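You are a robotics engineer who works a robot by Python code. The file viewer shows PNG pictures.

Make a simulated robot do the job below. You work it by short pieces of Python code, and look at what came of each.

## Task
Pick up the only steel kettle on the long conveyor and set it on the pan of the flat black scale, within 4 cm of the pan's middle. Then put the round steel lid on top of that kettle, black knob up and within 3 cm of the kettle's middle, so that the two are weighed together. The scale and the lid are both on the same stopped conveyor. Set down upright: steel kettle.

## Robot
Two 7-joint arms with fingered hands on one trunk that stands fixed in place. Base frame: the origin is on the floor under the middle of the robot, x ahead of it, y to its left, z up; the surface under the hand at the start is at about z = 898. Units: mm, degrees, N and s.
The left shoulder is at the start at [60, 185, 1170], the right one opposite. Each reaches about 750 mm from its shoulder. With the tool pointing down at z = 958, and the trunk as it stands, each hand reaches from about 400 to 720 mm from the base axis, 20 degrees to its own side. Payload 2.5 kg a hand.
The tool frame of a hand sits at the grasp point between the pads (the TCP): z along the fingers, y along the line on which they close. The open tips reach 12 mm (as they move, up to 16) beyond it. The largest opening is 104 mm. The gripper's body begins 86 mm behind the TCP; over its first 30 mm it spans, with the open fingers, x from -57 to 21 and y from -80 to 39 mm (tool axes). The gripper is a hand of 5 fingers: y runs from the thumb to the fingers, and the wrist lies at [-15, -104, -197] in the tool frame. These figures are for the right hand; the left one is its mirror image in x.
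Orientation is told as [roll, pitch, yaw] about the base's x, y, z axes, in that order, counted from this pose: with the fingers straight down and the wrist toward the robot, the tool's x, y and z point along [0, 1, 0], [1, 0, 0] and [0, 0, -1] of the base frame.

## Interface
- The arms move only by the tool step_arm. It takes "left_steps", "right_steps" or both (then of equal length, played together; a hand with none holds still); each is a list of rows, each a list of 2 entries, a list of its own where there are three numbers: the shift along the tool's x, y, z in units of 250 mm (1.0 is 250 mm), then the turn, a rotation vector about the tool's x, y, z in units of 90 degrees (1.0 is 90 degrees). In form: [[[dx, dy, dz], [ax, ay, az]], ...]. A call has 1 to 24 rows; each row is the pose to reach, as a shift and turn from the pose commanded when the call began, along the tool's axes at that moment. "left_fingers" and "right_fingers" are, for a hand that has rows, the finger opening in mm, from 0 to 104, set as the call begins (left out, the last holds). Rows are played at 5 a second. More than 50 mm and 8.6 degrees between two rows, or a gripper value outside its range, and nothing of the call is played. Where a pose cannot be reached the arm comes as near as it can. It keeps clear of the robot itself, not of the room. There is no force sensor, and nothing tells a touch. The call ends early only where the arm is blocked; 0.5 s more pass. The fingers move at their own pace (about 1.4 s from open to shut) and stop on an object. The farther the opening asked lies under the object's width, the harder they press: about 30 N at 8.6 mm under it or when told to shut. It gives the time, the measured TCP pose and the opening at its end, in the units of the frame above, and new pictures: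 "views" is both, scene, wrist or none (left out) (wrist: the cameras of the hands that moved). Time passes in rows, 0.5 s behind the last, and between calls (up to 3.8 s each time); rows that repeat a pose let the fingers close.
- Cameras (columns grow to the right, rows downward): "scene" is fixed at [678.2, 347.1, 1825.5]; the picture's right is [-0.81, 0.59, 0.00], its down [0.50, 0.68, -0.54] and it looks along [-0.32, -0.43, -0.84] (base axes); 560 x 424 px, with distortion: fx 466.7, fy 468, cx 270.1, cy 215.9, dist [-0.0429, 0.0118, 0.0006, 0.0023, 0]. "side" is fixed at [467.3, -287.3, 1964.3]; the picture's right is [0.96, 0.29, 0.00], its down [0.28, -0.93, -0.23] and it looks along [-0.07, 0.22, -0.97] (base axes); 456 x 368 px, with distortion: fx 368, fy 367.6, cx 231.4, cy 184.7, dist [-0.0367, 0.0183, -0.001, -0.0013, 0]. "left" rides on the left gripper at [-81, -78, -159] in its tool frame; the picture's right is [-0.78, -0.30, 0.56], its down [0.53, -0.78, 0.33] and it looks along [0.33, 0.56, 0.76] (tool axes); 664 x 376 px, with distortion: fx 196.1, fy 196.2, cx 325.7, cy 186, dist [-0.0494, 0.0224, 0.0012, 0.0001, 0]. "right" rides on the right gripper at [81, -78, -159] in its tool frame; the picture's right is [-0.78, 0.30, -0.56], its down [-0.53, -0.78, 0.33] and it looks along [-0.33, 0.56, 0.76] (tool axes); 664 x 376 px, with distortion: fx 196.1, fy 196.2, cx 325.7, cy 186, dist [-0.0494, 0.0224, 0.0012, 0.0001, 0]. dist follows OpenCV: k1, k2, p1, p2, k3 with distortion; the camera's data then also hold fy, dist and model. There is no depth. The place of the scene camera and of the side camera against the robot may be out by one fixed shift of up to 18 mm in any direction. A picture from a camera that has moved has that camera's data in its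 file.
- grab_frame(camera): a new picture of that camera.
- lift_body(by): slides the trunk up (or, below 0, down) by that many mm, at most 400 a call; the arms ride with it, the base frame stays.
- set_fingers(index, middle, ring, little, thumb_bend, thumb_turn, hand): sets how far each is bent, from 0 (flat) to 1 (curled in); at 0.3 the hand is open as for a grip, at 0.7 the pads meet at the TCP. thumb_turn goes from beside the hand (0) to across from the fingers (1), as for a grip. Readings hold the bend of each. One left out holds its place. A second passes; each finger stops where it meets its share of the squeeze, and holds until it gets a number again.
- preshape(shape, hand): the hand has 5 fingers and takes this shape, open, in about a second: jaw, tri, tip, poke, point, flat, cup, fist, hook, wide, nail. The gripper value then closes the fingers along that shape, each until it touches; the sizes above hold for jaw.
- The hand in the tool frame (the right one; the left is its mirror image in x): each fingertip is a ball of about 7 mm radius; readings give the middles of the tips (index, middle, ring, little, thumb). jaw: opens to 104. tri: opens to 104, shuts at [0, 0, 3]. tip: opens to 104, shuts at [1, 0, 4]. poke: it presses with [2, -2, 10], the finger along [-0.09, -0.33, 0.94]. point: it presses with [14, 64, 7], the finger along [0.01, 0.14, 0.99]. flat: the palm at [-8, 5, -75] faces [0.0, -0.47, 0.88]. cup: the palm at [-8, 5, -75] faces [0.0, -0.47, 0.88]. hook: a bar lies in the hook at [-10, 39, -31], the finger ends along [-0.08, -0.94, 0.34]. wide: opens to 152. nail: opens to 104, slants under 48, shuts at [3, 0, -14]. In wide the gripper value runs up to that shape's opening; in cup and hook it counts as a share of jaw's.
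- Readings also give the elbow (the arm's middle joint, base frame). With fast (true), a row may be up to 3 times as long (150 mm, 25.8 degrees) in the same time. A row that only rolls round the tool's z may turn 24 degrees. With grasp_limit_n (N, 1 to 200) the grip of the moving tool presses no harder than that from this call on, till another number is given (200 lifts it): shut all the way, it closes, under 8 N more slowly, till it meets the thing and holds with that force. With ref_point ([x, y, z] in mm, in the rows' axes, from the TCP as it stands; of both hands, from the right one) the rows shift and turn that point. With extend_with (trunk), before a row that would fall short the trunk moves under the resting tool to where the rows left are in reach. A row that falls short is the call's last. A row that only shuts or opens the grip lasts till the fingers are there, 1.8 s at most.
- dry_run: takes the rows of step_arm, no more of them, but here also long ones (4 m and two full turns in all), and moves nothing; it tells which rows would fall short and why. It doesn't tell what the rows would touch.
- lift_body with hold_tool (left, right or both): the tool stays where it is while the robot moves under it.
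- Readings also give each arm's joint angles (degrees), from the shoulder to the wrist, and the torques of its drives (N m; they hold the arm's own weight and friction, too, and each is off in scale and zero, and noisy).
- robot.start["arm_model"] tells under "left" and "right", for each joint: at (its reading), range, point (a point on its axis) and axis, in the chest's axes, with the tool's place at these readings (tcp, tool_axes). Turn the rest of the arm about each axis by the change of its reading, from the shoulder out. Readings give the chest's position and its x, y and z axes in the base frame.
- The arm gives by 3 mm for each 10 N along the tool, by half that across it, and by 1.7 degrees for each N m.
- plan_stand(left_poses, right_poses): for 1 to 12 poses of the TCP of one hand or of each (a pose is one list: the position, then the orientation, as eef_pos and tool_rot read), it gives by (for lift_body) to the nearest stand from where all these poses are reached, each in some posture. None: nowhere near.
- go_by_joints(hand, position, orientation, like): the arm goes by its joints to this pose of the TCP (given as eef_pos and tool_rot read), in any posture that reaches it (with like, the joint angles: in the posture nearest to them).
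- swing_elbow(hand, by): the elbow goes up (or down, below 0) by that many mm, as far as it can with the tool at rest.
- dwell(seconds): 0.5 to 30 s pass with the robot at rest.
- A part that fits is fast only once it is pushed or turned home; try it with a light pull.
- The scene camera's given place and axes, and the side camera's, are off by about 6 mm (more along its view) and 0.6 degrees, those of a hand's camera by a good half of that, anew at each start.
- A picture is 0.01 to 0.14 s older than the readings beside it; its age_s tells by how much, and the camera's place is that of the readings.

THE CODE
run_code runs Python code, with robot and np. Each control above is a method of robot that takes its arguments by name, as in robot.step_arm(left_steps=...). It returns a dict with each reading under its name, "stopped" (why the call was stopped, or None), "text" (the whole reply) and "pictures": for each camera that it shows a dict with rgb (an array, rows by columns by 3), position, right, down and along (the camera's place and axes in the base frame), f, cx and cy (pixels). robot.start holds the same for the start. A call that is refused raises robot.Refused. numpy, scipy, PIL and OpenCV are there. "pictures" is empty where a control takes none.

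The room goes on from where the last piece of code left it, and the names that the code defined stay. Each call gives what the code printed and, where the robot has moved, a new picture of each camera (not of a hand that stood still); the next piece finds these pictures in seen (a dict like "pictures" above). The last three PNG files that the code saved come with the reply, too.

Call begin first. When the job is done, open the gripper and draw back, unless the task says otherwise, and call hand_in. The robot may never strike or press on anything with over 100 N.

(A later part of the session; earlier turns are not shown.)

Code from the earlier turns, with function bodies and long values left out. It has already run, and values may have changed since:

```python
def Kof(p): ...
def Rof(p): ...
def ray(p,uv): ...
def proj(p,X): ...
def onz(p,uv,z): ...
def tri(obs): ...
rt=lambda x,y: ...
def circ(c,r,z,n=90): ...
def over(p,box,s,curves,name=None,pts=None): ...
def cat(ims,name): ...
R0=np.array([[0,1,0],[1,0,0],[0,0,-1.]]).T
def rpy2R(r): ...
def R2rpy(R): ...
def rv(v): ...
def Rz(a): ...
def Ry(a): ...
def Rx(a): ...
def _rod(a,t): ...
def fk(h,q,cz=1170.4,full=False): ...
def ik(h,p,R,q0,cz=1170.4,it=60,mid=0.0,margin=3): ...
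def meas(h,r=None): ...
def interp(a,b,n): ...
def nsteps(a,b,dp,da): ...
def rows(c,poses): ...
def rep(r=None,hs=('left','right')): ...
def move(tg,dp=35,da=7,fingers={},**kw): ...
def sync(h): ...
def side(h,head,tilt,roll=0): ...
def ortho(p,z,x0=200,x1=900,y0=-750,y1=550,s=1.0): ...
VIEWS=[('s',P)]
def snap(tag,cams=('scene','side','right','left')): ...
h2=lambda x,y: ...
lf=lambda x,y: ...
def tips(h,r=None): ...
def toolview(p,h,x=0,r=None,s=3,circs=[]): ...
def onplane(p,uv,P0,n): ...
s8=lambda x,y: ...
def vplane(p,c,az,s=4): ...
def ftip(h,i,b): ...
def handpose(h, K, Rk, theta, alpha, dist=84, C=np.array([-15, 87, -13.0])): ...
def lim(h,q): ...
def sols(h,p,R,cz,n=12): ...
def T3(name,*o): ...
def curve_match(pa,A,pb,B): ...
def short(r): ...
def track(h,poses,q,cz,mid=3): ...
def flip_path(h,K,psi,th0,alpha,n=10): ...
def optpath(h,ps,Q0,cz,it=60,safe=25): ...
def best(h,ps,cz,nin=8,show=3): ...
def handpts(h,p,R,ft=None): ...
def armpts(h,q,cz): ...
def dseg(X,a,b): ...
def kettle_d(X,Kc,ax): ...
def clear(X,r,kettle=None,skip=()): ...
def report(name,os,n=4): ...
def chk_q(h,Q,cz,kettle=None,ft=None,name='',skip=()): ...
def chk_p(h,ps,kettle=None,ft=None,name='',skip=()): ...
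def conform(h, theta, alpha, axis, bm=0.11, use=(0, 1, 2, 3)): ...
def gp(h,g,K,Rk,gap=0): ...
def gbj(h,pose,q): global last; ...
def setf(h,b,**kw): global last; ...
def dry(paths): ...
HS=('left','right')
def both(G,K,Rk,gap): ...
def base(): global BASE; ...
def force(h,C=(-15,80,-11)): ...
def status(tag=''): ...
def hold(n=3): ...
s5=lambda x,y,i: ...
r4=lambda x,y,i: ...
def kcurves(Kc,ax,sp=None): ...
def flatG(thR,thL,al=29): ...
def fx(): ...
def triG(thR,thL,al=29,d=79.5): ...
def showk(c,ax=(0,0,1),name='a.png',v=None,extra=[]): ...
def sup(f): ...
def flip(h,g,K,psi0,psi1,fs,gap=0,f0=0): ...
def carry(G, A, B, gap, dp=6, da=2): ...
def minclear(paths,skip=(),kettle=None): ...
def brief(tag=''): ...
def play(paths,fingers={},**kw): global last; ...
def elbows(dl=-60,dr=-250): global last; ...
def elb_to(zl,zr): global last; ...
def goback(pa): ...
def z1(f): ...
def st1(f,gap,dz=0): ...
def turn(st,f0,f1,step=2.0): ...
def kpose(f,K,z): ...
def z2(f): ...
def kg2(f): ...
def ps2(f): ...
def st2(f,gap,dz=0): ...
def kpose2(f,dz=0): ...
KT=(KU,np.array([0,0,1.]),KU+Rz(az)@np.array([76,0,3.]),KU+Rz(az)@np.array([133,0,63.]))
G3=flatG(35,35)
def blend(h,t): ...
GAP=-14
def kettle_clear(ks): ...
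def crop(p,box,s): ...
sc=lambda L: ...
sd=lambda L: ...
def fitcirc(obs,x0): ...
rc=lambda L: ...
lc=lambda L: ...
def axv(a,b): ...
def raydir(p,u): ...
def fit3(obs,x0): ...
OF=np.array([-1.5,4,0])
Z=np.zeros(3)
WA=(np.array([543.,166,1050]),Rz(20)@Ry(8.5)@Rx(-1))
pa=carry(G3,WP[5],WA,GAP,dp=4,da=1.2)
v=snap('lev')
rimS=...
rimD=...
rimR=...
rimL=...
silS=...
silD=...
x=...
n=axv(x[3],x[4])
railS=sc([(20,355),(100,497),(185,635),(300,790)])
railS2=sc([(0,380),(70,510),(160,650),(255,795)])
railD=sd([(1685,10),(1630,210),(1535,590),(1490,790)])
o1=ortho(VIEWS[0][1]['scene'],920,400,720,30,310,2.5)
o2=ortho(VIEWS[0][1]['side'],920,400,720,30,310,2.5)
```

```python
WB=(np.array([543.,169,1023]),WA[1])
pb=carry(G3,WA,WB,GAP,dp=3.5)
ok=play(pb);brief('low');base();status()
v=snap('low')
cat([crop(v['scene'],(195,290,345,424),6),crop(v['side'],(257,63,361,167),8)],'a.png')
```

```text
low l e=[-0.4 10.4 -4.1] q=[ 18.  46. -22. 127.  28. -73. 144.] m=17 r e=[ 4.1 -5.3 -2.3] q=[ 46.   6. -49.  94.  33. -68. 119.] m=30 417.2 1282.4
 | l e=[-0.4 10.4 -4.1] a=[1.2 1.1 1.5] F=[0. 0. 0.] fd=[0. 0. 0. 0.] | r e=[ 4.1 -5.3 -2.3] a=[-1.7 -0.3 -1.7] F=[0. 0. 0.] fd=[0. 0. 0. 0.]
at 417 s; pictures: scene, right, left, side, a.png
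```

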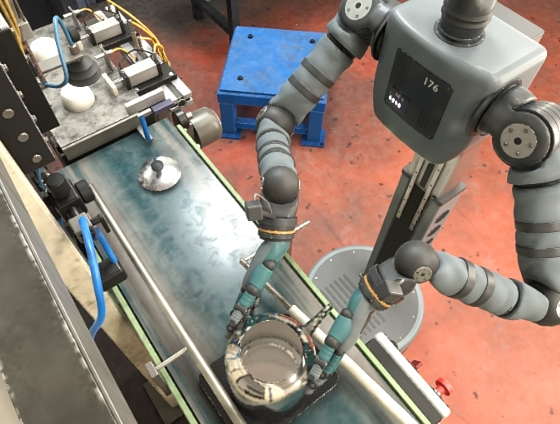

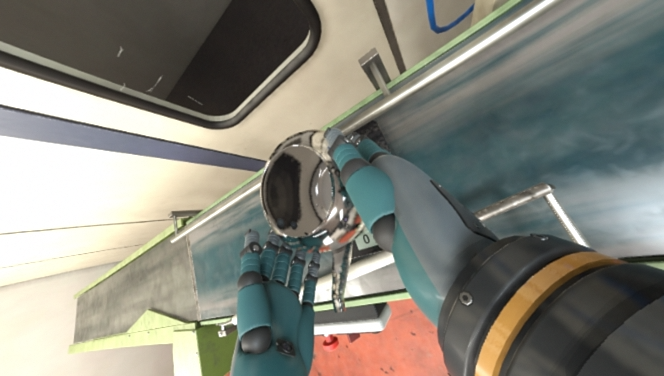

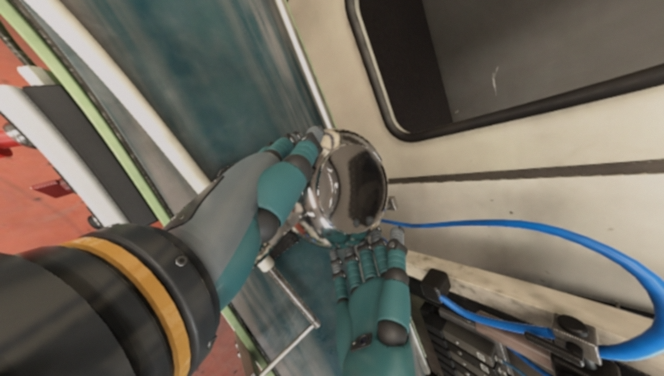

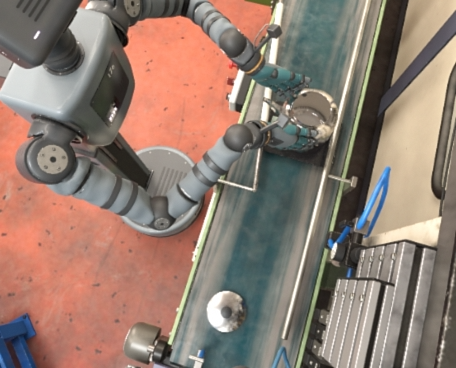

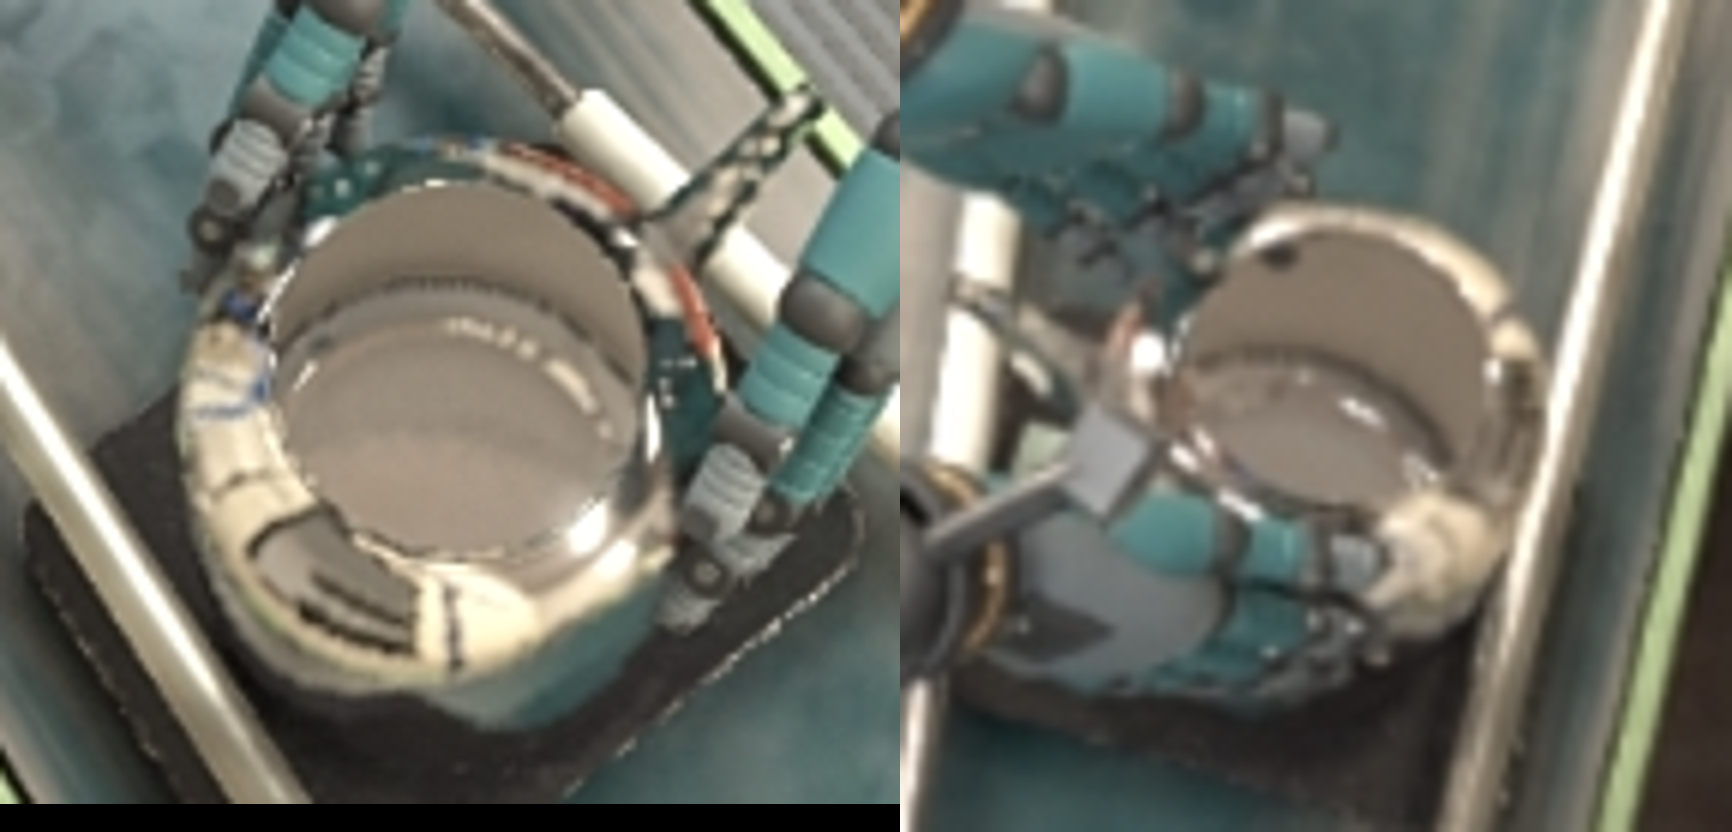

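```python
Kc=WB[0].copy();ims=[]
for i in range(5):
    Kc=Kc-[0,0,2.5]
    move(both(G3,Kc,WB[1],GAP),dp=1.3);status(f'{Kc[2]}')
    p=robot.grab_frame(camera='right')['pictures']['right'];ims.append(crop(p,(335,215,395,275),6))
    if force('left')[2]+force('right')[2]<-4.5:break
cat(ims,'b.png')
v=snap('low2')
cat([crop(v['scene'],(195,290,345,424),6),crop(v['side'],(257,63,361,167),8)],'a.png')
```

```text
1020.5 | l e=[-1.1  9.7 -2.3] a=[1.2 1.1 1.5] F=[ 1.9 -0.4 -0.4] fd=[1.3 0.6 0.  0. ] | r e=[ 4.4 -5.9 -1.2] a=[-1.5 -0.2 -1.9] F=[ 0.3 -1.  -0.4] fd=[ 0.   0.  -0.9  0. ]
1018.0 | l e=[-0.4 11.4 -3.7] a=[1.3 1.1 1.7] F=[ 2.1 -1.1 -0.7] fd=[1.3 0.7 0.  0. ] | r e=[ 4.  -6.6 -1.7] a=[-1.7 -0.3 -2.1] F=[ 0.  -0.3  0. ] fd=[-1.6 -2.  -1.6  0. ]
1015.5 | l e=[-0.   9.8 -4.3] a=[1.  1.1 2. ] F=[ 1.7 -1.1  0.1] fd=[ 0.1 -0.5  0.5  0. ] | r e=[ 4.2 -6.2 -1.9] a=[-1.7 -0.3 -1.9] F=[-1.  -1.1  0.3] fd=[-0.9 -2.   0.6  0. ]
1013.0 | l e=[-1.7 10.5 -4.2] a=[1.  1.1 2. ] F=[ 1.3 -0.8 -0.1] fd=[1.9 0.3 0.5 0. ] | r e=[ 3.8 -5.9 -2.8] a=[-1.7 -0.3 -1.8] F=[ 0.5 -0.6 -1. ] fd=[-0.9 -1.   0.6  0. ]
1010.5 | l e=[-0.2 10.9 -3.5] a=[1.  1.2 2. ] F=[ 1.5 -0.8 -0.5] fd=[0.4 0.2 0.5 0. ] | r e=[ 5.  -7.2 -2. ] a=[-1.7 -0.3 -1.9] F=[ 1.3  1.3 -0.6] fd=[-1.7 -2.   0.6  0. ]
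at 422 s; pictures: scene, right, left, side, b.png, a.png
```

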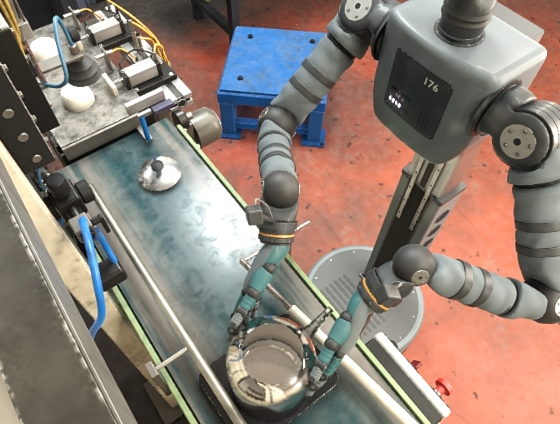

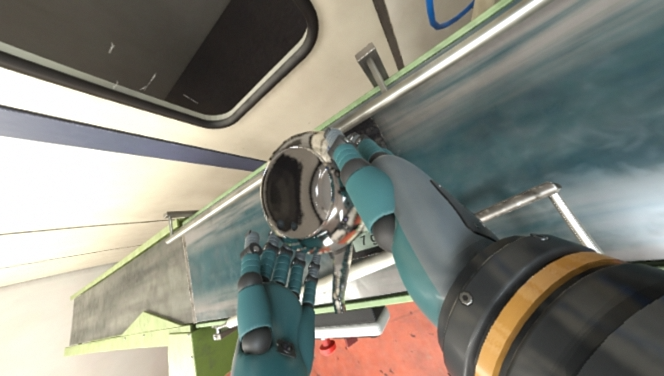

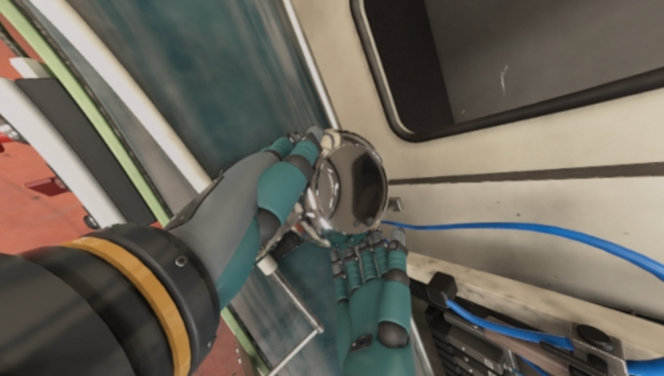

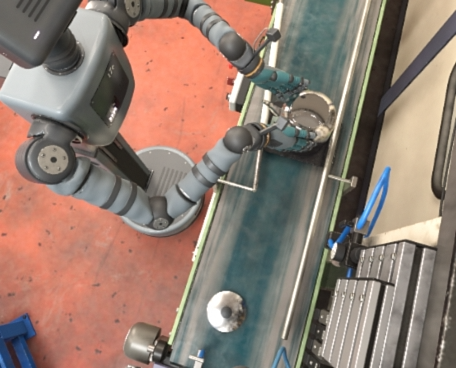

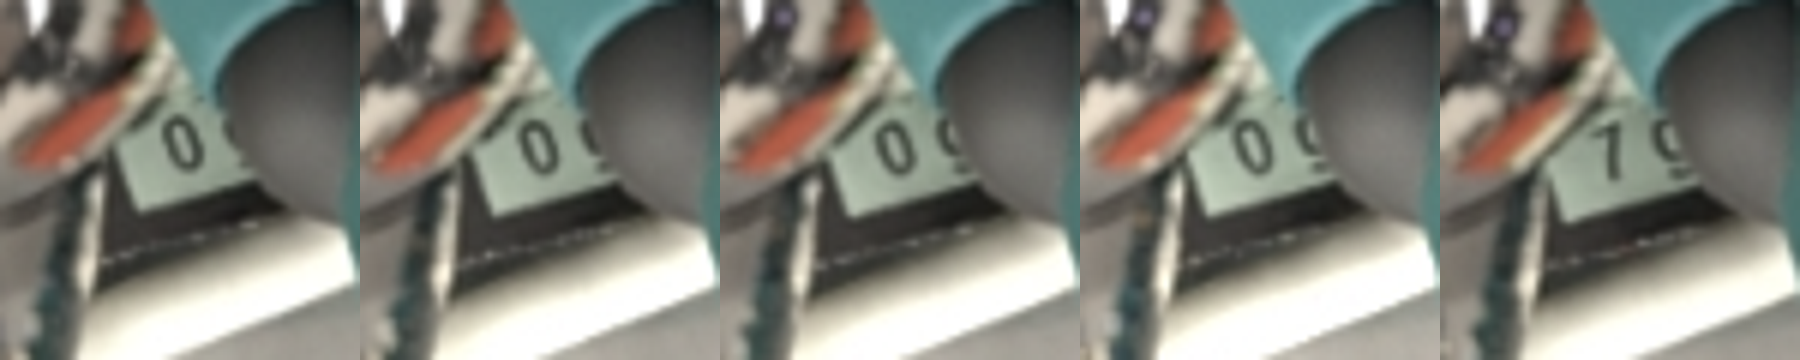

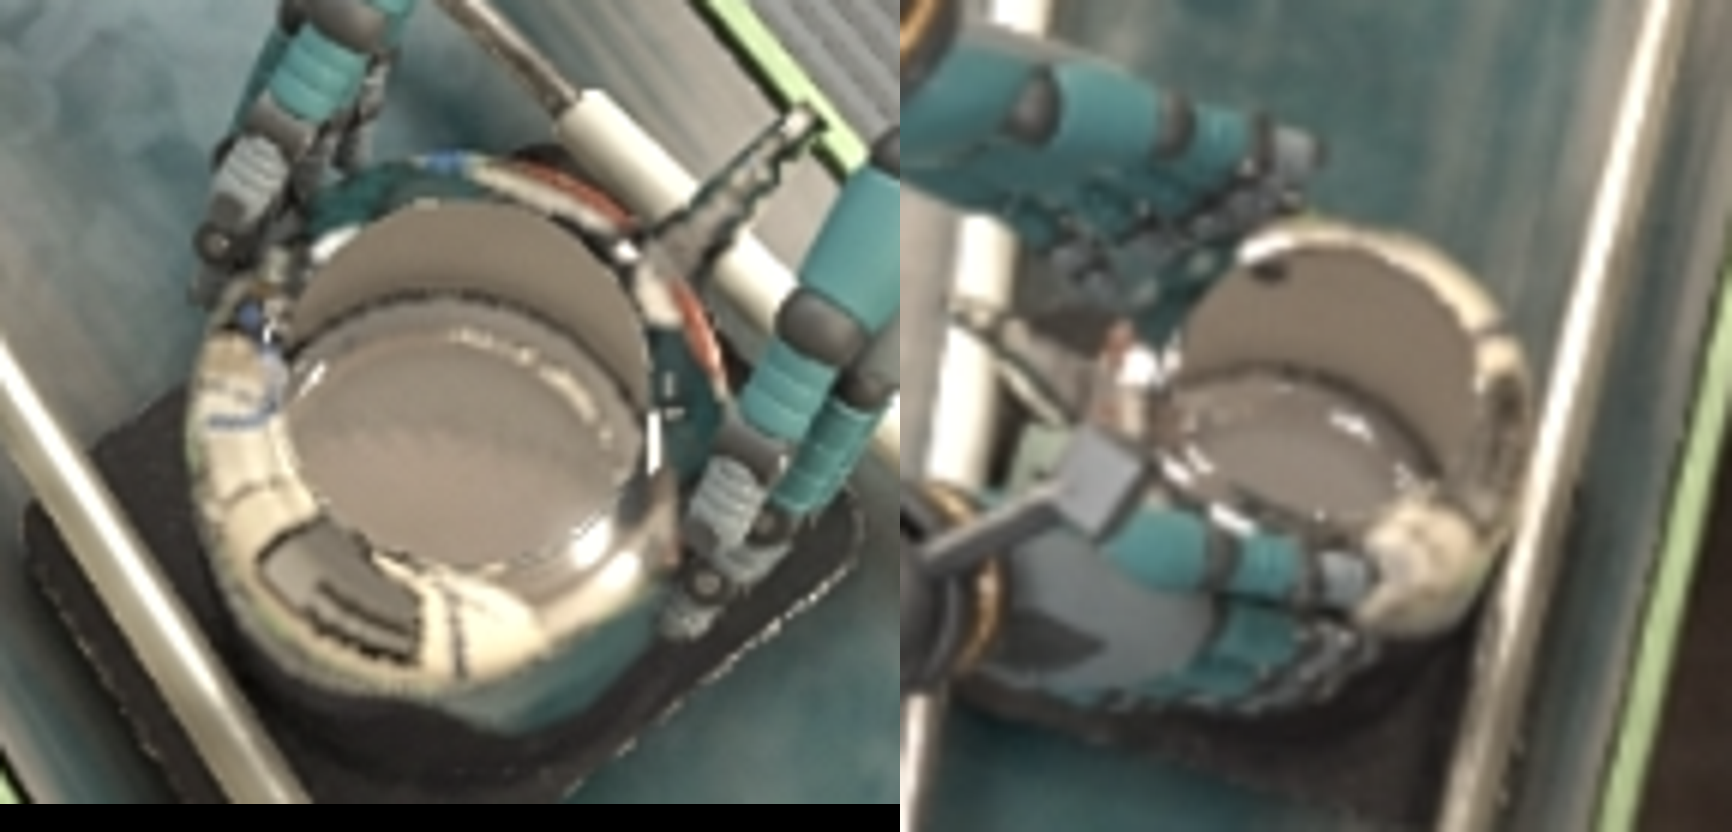

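```python
rimS=sc([(280,360),(305,280),(375,220),(455,203),(550,228),(622,298),(648,390),(635,475),(575,540),(480,570),(395,555),(325,505),(285,435)])
rimD=sd([(1168,375),(1190,310),(1250,262),(1335,250),(1410,280),(1465,335),(1478,410),(1455,480),(1320,530),(1245,505),(1185,445)])
x,f=fitcirc([(v['scene'],rimS),(v['side'],rimD)],[550,168,1075,48]);print(x.round(1),f.round(1))
silS=sc([(186,420),(196,510),(220,590),(265,660),(330,695)])
for z in (940,962,1000,1040):
    print(z,[np.array(onz(v['scene'],u,z)).ravel()[:2].round(0).tolist() for u in silS])
silD=sd([(1525,400),(1520,480),(1500,545),(1480,600),(1440,635)])
for z in (940,962,1000,1040):
    print(z,[np.array(onz(v['side'],u,z)).ravel()[:2].round(0).tolist() for u in silD])
o1=ortho(v['scene'],962,440,700,50,290,3.5);o2=ortho(v['side'],962,440,700,50,290,3.5)
cat([o1,o2],'a.png')
```

```text
[ 546.9  171.2 1066.8   50.7] [-0.2  1.3  0.6 -0.8 -1.8 -1.6 -0.9  1.3  0.5 -0.7 -1.1 -0.9 -0.2  1.5
  1.4  0.6  0.1 -0.8  0.8  0.1  1.5 -0.6 -0.6  0.7]
940 [[603.0, 101.0], [616.0, 126.0], [623.0, 150.0], [624.0, 175.0], [613.0, 195.0]]
962 [[605.0, 107.0], [618.0, 131.0], [625.0, 155.0], [625.0, 179.0], [615.0, 198.0]]
1000 [[608.0, 117.0], [620.0, 141.0], [627.0, 163.0], [627.0, 187.0], [618.0, 205.0]]
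1040 [[612.0, 128.0], [623.0, 151.0], [630.0, 172.0], [630.0, 194.0], [621.0, 212.0]]
940 [[632.0, 253.0], [637.0, 221.0], [636.0, 194.0], [633.0, 170.0], [622.0, 152.0]]
962 [[628.0, 242.0], [633.0, 210.0], [632.0, 183.0], [630.0, 160.0], [619.0, 143.0]]
1000 [[622.0, 222.0], [627.0, 191.0], [626.0, 165.0], [623.0, 143.0], [613.0, 127.0]]
1040 [[616.0, 201.0], [620.0, 172.0], [619.0, 147.0], [617.0, 125.0], [607.0, 109.0]]
at 422 s; pictures: a.png
```

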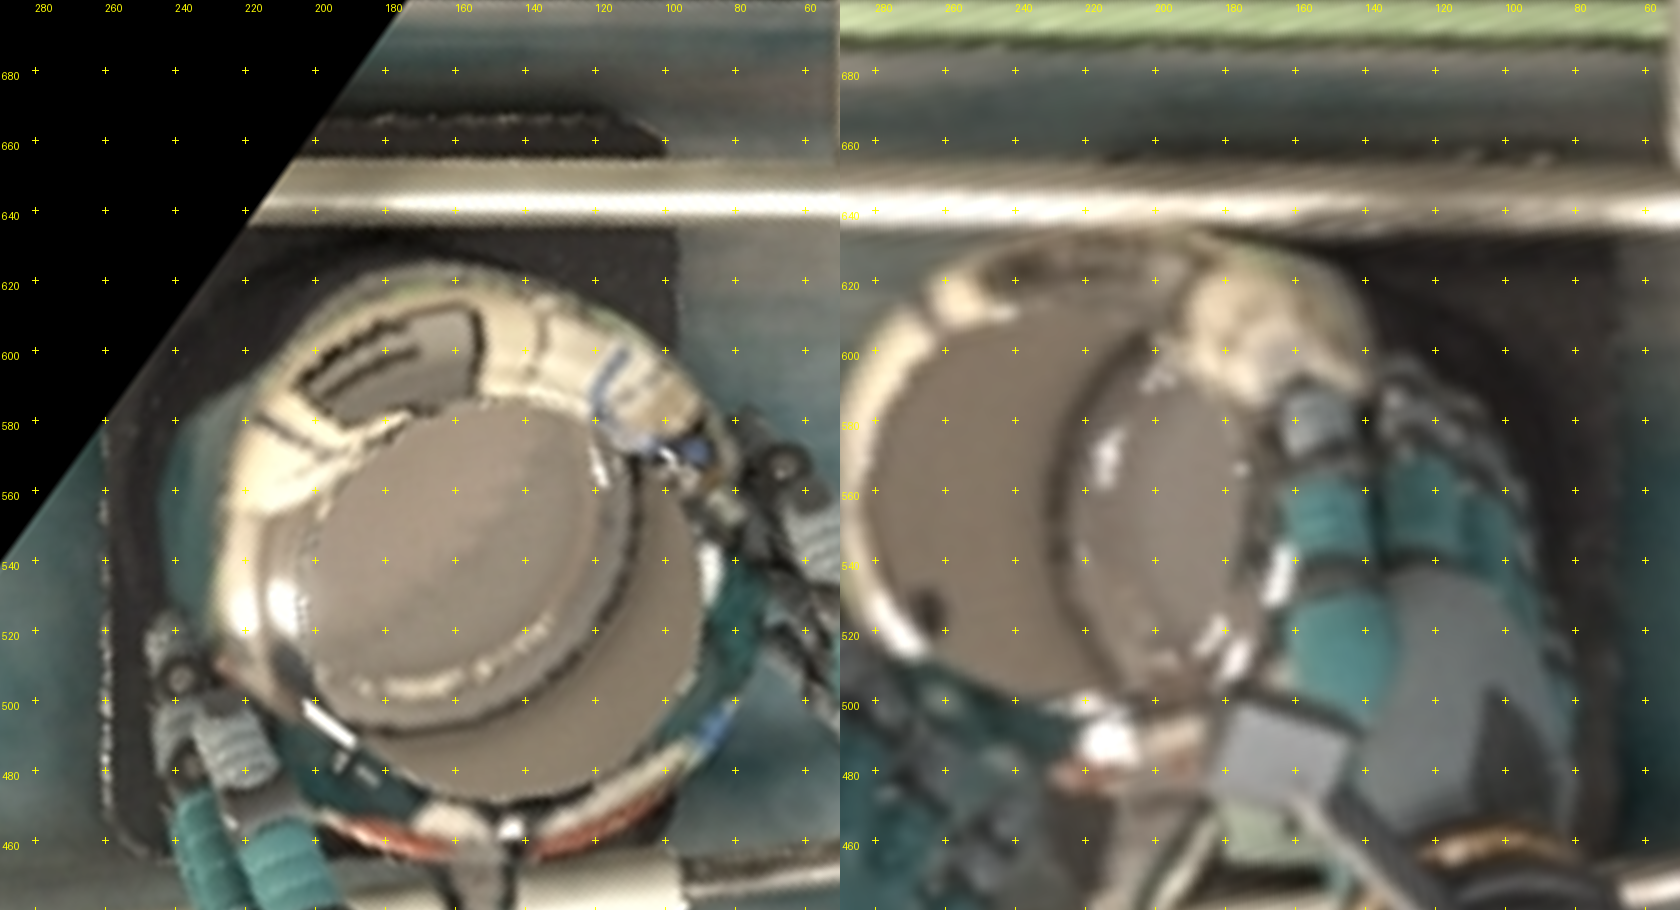

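```python
Kc=Kc+[0,0,2.5];move(both(G3,Kc,WB[1],GAP),dp=1.3)
Kc=Kc+[4,0,0];move(both(G3,Kc,WB[1],GAP),dp=1.3);base()
ims=[]
for i in range(5):
    Kc=Kc-[0,0,2.0 if i else 3.5]
    move(both(G3,Kc,WB[1],GAP),dp=1.3);status(f'{Kc[2]}')
    p=robot.grab_frame(camera='right')['pictures']['right'];ims.append(crop(p,(335,215,395,275),6))
    if force('left')[2]+force('right')[2]<-4.0:break
cat(ims,'b.png')
v=snap('low3')
cat([crop(v['scene'],(195,290,345,424),6),crop(v['side'],(257,63,361,167),8)],'a.png')
```

```text
1009.5 | l e=[-0.9 10.3 -2.9] a=[1.3 1.  2. ] F=[ 3.2 -2.4 -2.5] fd=[1.7 2.9 0.4 0. ] | r e=[ 4.4 -6.5 -1.4] a=[-1.7 -0.3 -2.2] F=[ 1.5  2.8 -1.8] fd=[-1.4 -2.2  0.   0. ]
at 425 s; pictures: scene, right, left, side, b.png, a.png
```

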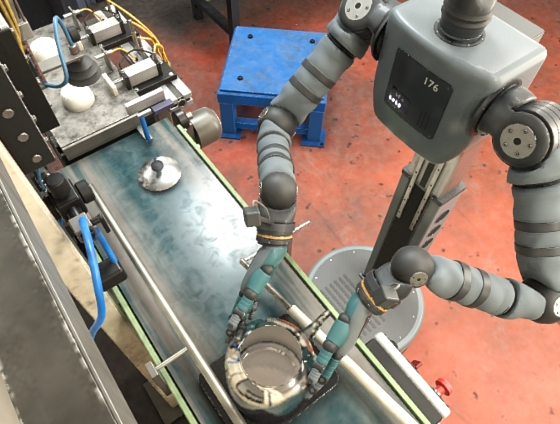

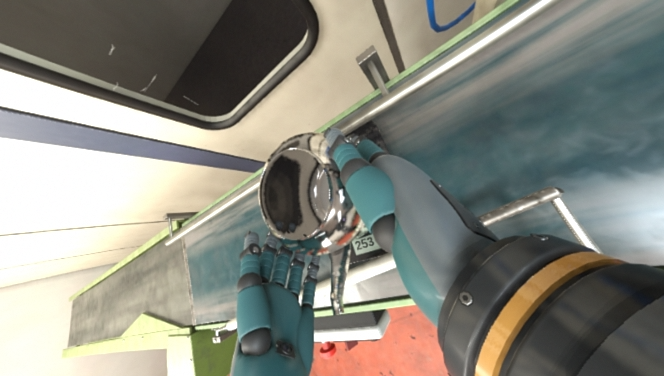

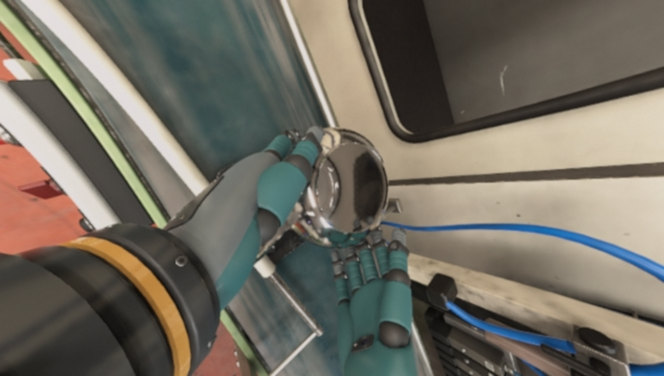

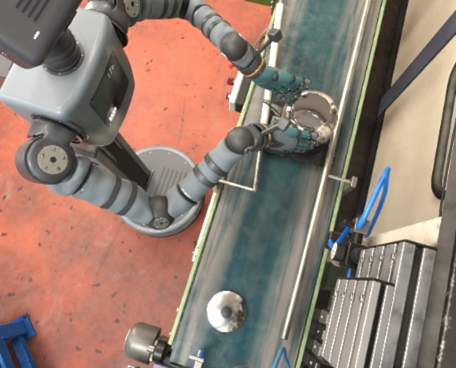

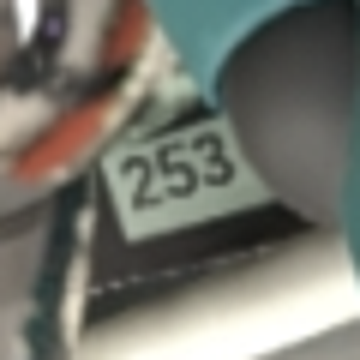

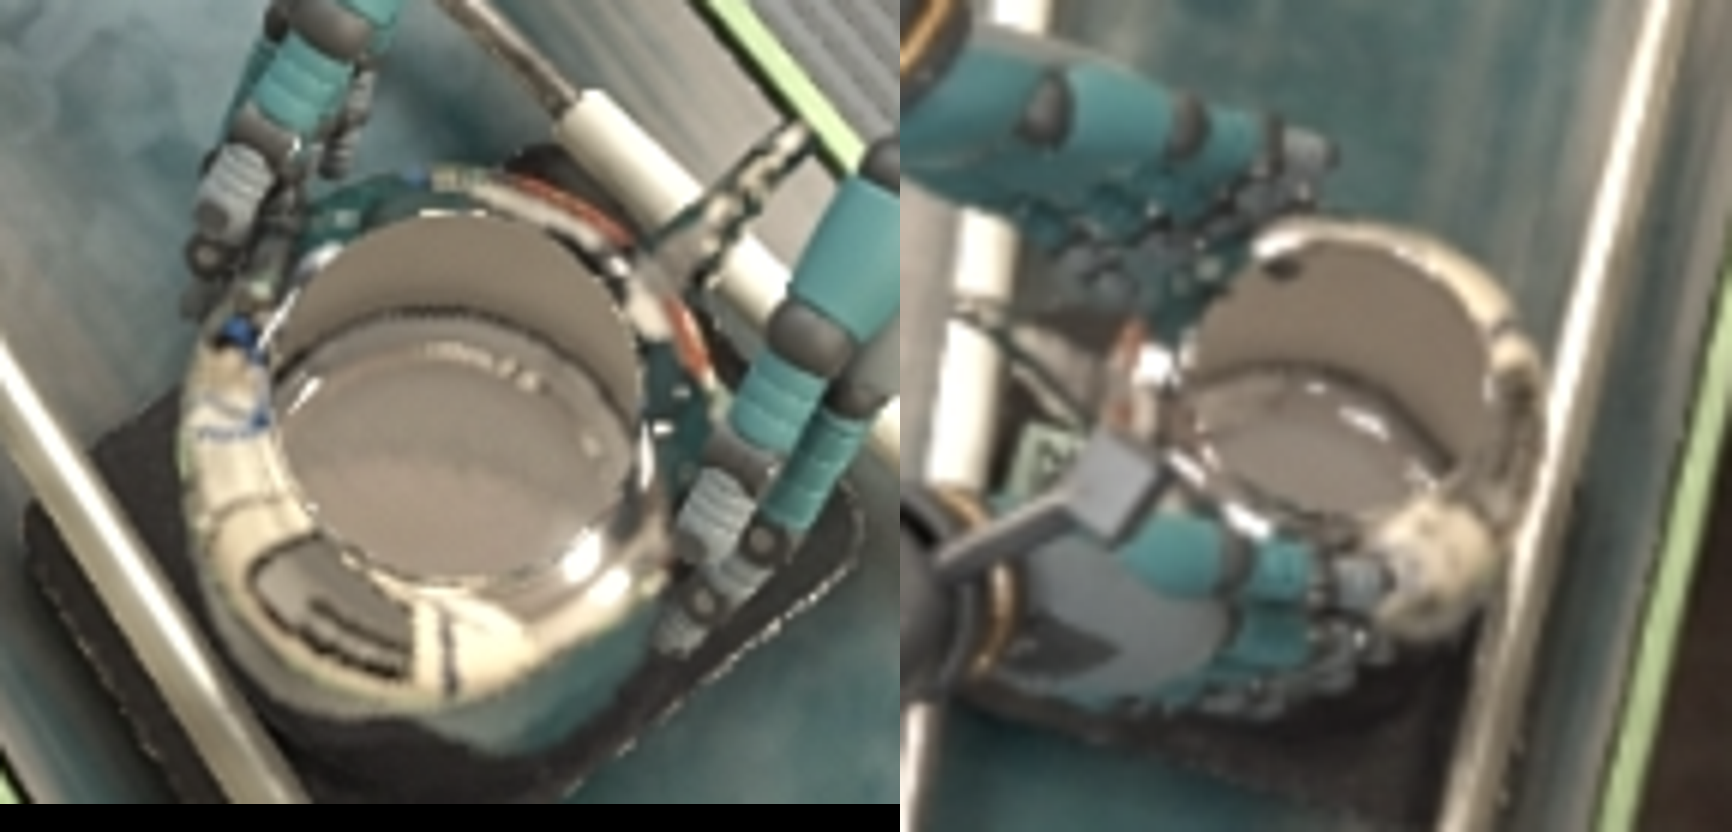

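```python
ims=[]
def disp():
    p=robot.grab_frame(camera='right')['pictures']['right'];u=proj(p,np.array([[466,173,921.]]))[0].round().astype(int);ims.append(crop(p,(u[0]-30,u[1]-30,u[0]+30,u[1]+30),6))
Kc=Kc-[0,0,1.5];move(both(G3,Kc,WB[1],GAP),dp=1.3);status('down');disp()
for g in (-8,-3,2,10):
    move(both(G3,Kc,WB[1],g),dp=1.2 if g<5 else 2.5);status(f'gap {g}');disp()
cat(ims,'b.png')
v=snap('rel')
cat([crop(v['scene'],(195,290,345,424),6),crop(v['side'],(257,63,361,167),8)],'a.png')
```

```text
down | l e=[-0.3 10.7 -3. ] a=[1.3 0.9 1.7] F=[-2.5 -0.2 -0.9] fd=[ 0.5  0.8 -0.3  0. ] | r e=[ 3.9 -5.2 -2.9] a=[-1.5 -0.2 -1.6] F=[-2.1 -1.9  0.5] fd=[3.  2.7 0.  0. ]
gap -8 | l e=[ 0.5  7.4 -1.2] a=[0.8 0.9 1.3] F=[-1.3  3.3 -1.6] fd=[-1.9 -0.2 -0.3  0. ] | r e=[ 3.  -2.9 -1.2] a=[-1.2 -0.1 -1.4] F=[ 1.3 -3.1 -1.3] fd=[-1.5 -2.9 -1.7  0. ]
gap -3 | l e=[-0.9  3.9 -0.8] a=[0.2 0.6 0.6] F=[-4.8  8.8 -0.9] fd=[-1.9 -0.2 -0.3  0. ] | r e=[ 0.7 -0.1 -0.5] a=[-0.6  0.1 -0.6] F=[ 2.4 -8.5 -0.5] fd=[-0.4  0.9 -1.7  0. ]
gap 2 | l e=[ 0.6 -0.6 -0.4] a=[-0.2  0.2  0. ] F=[-5.8 12.3 -1.5] fd=[ 0.8  1.7 -0.3  0. ] | r e=[-0.8 -1.4 -0.7] a=[-0.2  0.1  0. ] F=[  3.4 -12.   -1.4] fd=[-2.7 -0.1 -1.7  0. ]
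gap 10 | l e=[0.  1.2 0. ] a=[-0.1  0.2  0. ] F=[-9.1 13.3 -0.5] fd=[ 0.8  1.7 -0.3  0. ] | r e=[ 0.2  1.3 -0.9] a=[-0.1  0.1  0.1] F=[  4.3 -12.6  -0.4] fd=[-2.4 -0.1 -1.7  0. ]
at 432 s; pictures: scene, right, left, side, b.png, a.png
```

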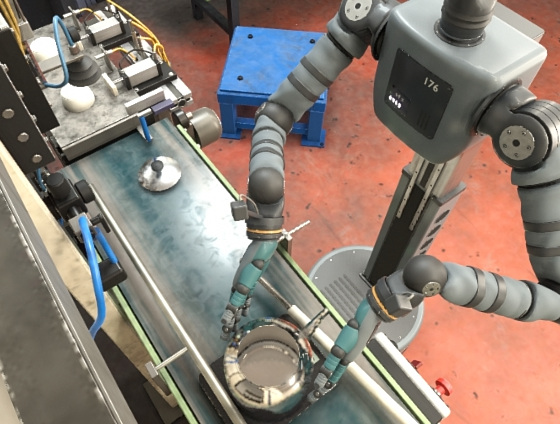

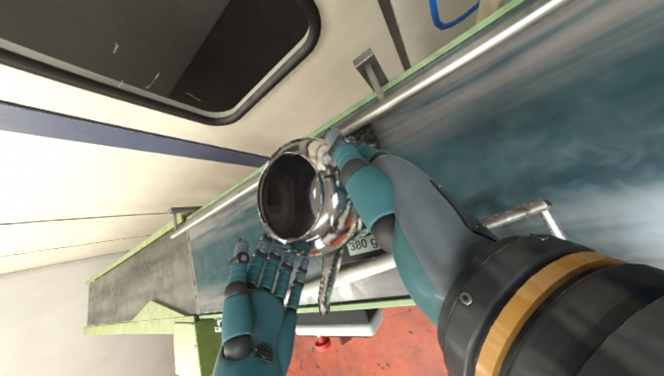

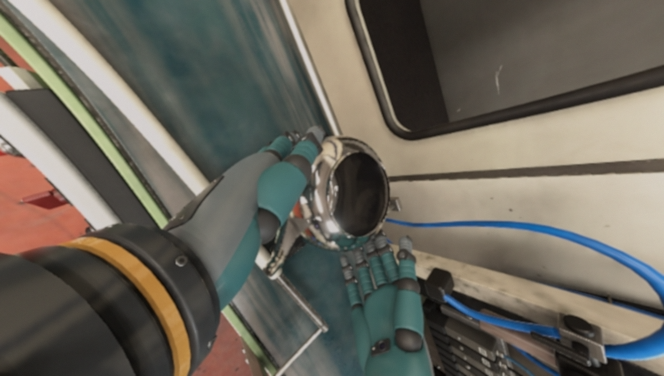

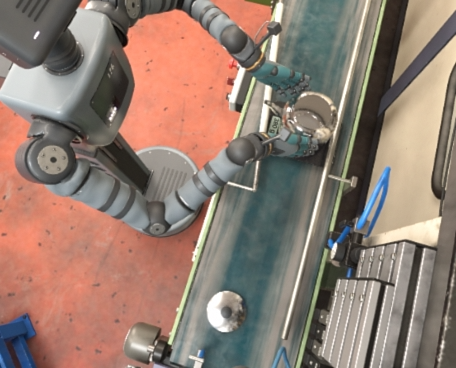

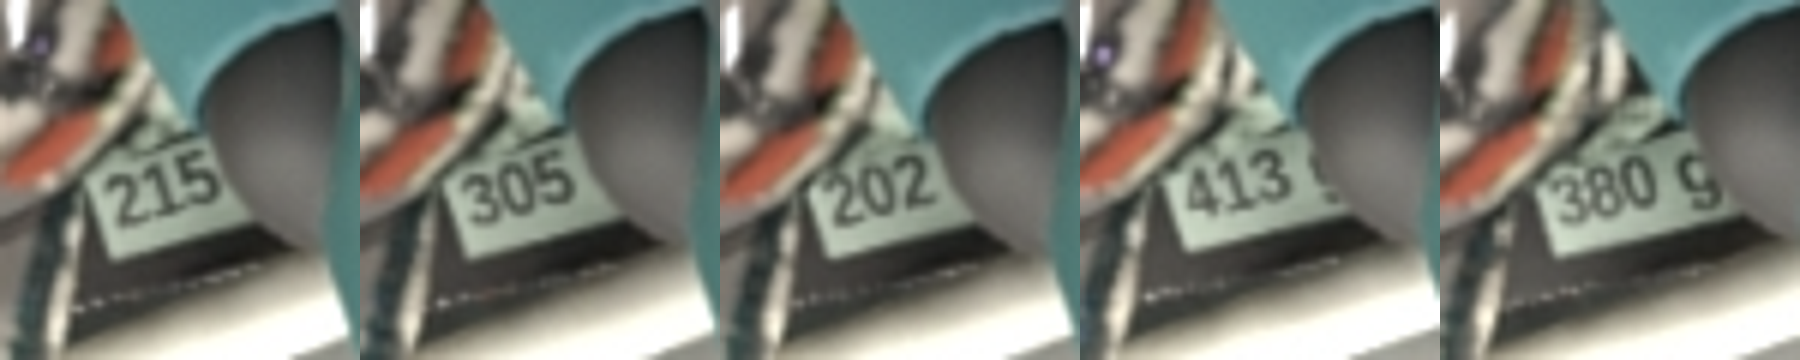

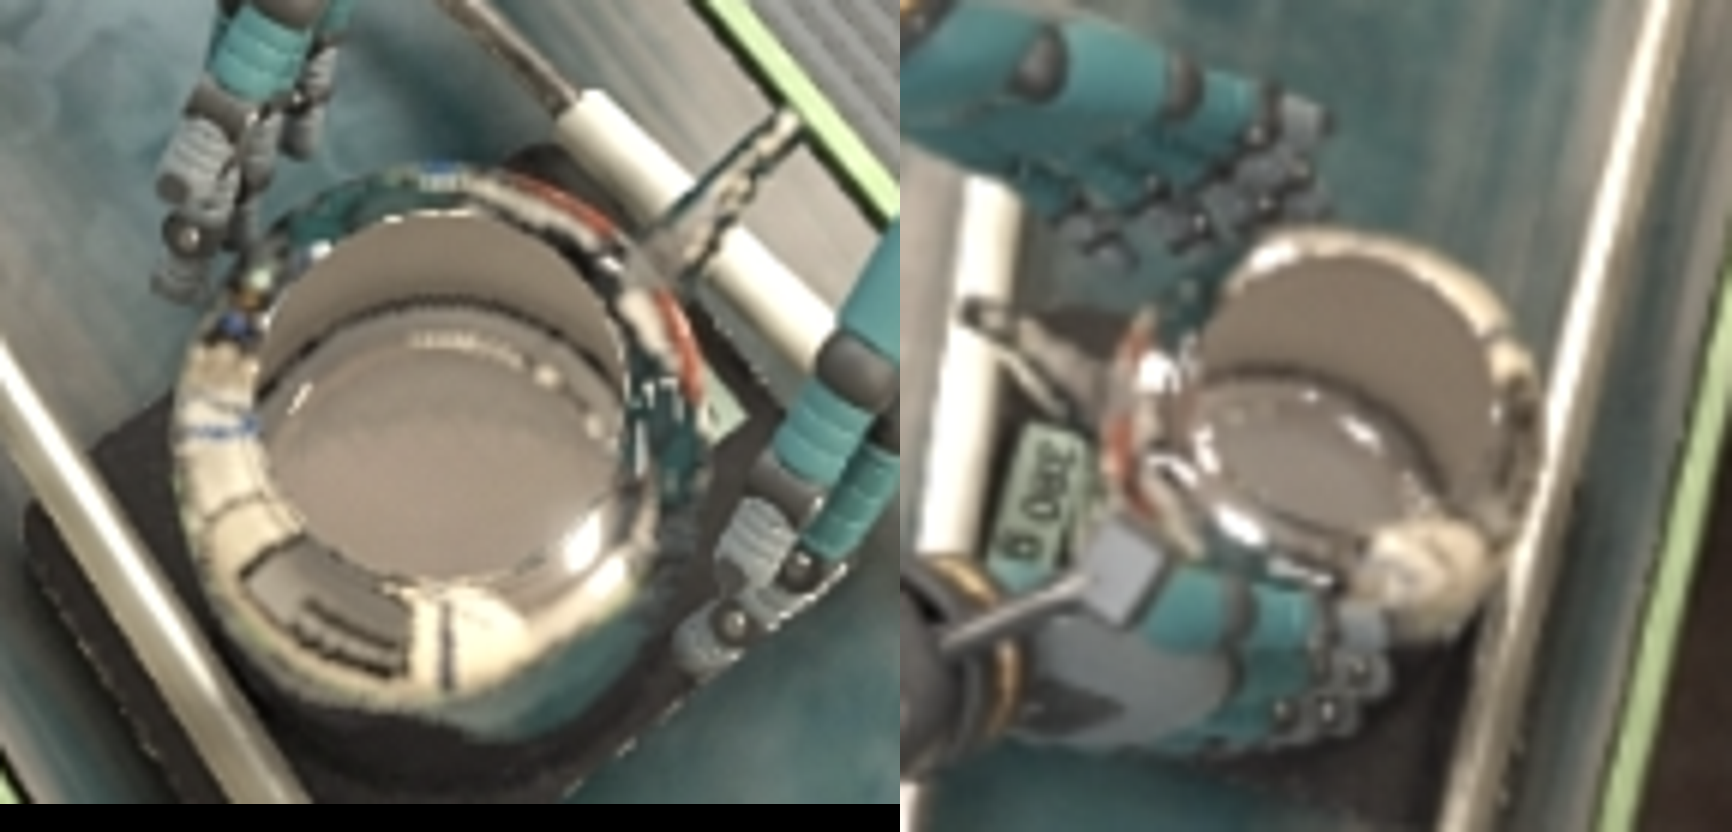

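```python
rimS=sc([(255,380),(285,290),(355,230),(440,213),(530,235),(600,305),(625,400),(612,485),(555,550),(460,582),(375,570),(305,520),(262,450)])
rimD=sd([(1190,385),(1210,315),(1265,268),(1345,256),(1425,285),(1480,340),(1497,415),(1470,490),(1340,538),(1265,515),(1205,455)])
x,f=fitcirc([(v['scene'],rimS),(v['side'],rimD)],[550,168,1075,48]);print(x.round(1),f.round(1))
print(tri([(v['scene'],sc([(792,118)])[0]),(v['side'],sd([(972,312)])[0])]))
print(KT)
```

```text
[ 553.4  170.2 1067.2   50.8] [ 0.3  0.9  0.4 -0.9 -0.9 -1.4 -1.4  0.8  0.5 -0.5 -0.5 -0.8  0.2  0.3
  1.4  1.5  0.3 -0.8  0.  -0.   0.9 -0.6 -0.2  0.7]
(array([ 427. ,  165.2, 1065.5]), [array([-0.2,  0.1]), array([-0.1, -0.1])])
(array([ 475. , -190.5,  975. ]), array([0., 0., 1.]), array([ 410.39, -150.48,  978.  ]), array([ 361.93, -120.47, 1038.  ]))
at 432 s; pictures: none, as the robot has not moved
```

```python
KT=(np.array([552.,174,995]),np.array([0,0,1.]),np.array([475.,171,995]),np.array([425.5,169,1065]))
A=both(G3,Kc,WB[1],10);B=both(G3,Kc,WB[1],35);
C={'left':(B['left'][0]+[-10,40,110],B['left'][1]),'right':(B['right'][0]+[-5,-70,110],B['right'][1])}
pa={h:interp(A[h],B[h],3)+interp(B[h],C[h],8) for h in HS}
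minclear({h:pa[h][:3] for h in HS},kettle=KT);minclear({h:pa[h][3:] for h in HS},kettle=KT)
r=dry(pa)
print({h:(C[h][0].round(0),R2rpy(C[h][1]).round(0)) for h in HS})
```

```text
left [('kettle', 11), ('sleeve', 41), ('spout', 52), ('scale', 64)]
right [('kettle', 12), ('farrail', 54), ('scale', 77), ('nearrail', 82)]
left [('kettle', 32), ('sleeve', 52), ('spout', 74), ('scale', 78)]
right [('kettle', 37), ('farrail', 64), ('nearrail', 92), ('hoseA', 101)]
every row is in reach
left fingertips at the last pose, as now bent (base frame): [[509.0, 321.0, 1135.0], [503.0, 318.0, 1111.0], [483.0, 311.0, 1102.0], [450.0, 300.0, 1103.0], [496.0, 317.0, 1187.0]]
right fingertips at the last pose, as now bent (base frame): [[591.0, -1.0, 1139.0], [586.0, -8.0, 1116.0], [565.0, -15.0, 1105.0], [534.0, -27.0, 1107.0], [580.0, -8.0, 1191.0]]
{'left': (array([ 476.,  237., 1178.]), array([-66.,  38.,  57.])), 'right': (array([ 512.,   40., 1179.]), array([ 64.,  36., -18.]))}
at 432 s; pictures: scene, side
```

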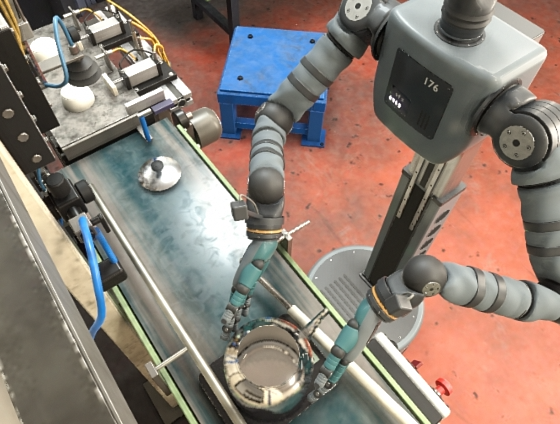

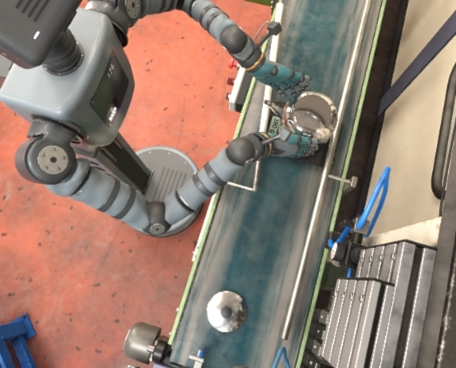

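```python
play(pa);brief('out');rep()
v=snap('out')
cat([crop(v['scene'],(195,290,345,424),6),crop(v['side'],(257,63,361,167),8)],'a.png')
print([ (t,d['r']['time_s']) if 'r' in d else t for t,d in VIEWS[:16]])
print(R2rpy(np.array(R0)), {k:robot.start[k] for k in robot.start if 'eef' in k or 'tool_rot' in k or 'joint angles' in k})
```

```text
out l e=[ 1.  -0.6  0.9] q=[ 14.  69.   1. 129.  59. -68. 140.] m=15 r e=[ 2.1 -0.1  2.4] q=[ 55.  22. -36. 102.  56. -79. 111.] m=36 434.9 1282.9
left pos [ 476.7  236.1 1178.5] rot [-66.1, 37.8, 57.2] gap 96.0 err [ 1.  -0.6  0.9] [-0.1  0.2  0.2] q [13.5, 69.1, 0.7, 129.4, 59.3, -68.0, 140.0] elb [100.3, 435.5, 1192.3]
right pos [ 514.5   40.1 1181.5] rot [64.0, 36.5, -18.0] gap 0.0 err [ 2.1 -0.1  2.4] [-0.2  0.2  0. ] q [54.6, 21.8, -35.8, 102.5, 56.5, -79.3, 111.2] elb [277.4, -273.0, 1146.6]
t 434.9 stopped None chest [3.3, 1.1, 1282.9]
['s', ('v1', 7.4), ('v2', 9.4), ('v3', 12.9), ('v4', 14.1), ('v5', 17.5), ('v6', 20.2), ('v7', 31.9), ('v8', 32.6), ('v9', 47.1), ('g0', 54.4), ('pre', 61.6), ('lift', 64.1), ('lift2', 67.0), ('d', 70.3), ('d', 70.8)]
[0. 0. 0.] {'left_eef_pos': [454.1, 132.6, 1283.2], 'left_tool_rot': [0.1, 0.1, -0.1], 'left_joint angles': [123.6, 32.3, -68.2, 81.5, 83.9, -109.2, 47.7], 'right_eef_pos': [342.6, -278.1, 1184.7], 'right_tool_rot': [0.0, 0.0, 0.0], 'right_joint angles': [23.4, 121.8, 11.8, 120.4, 115.5, -71.7, 33.4]}
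at 435 s; pictures: scene, right, left, side, a.png
```

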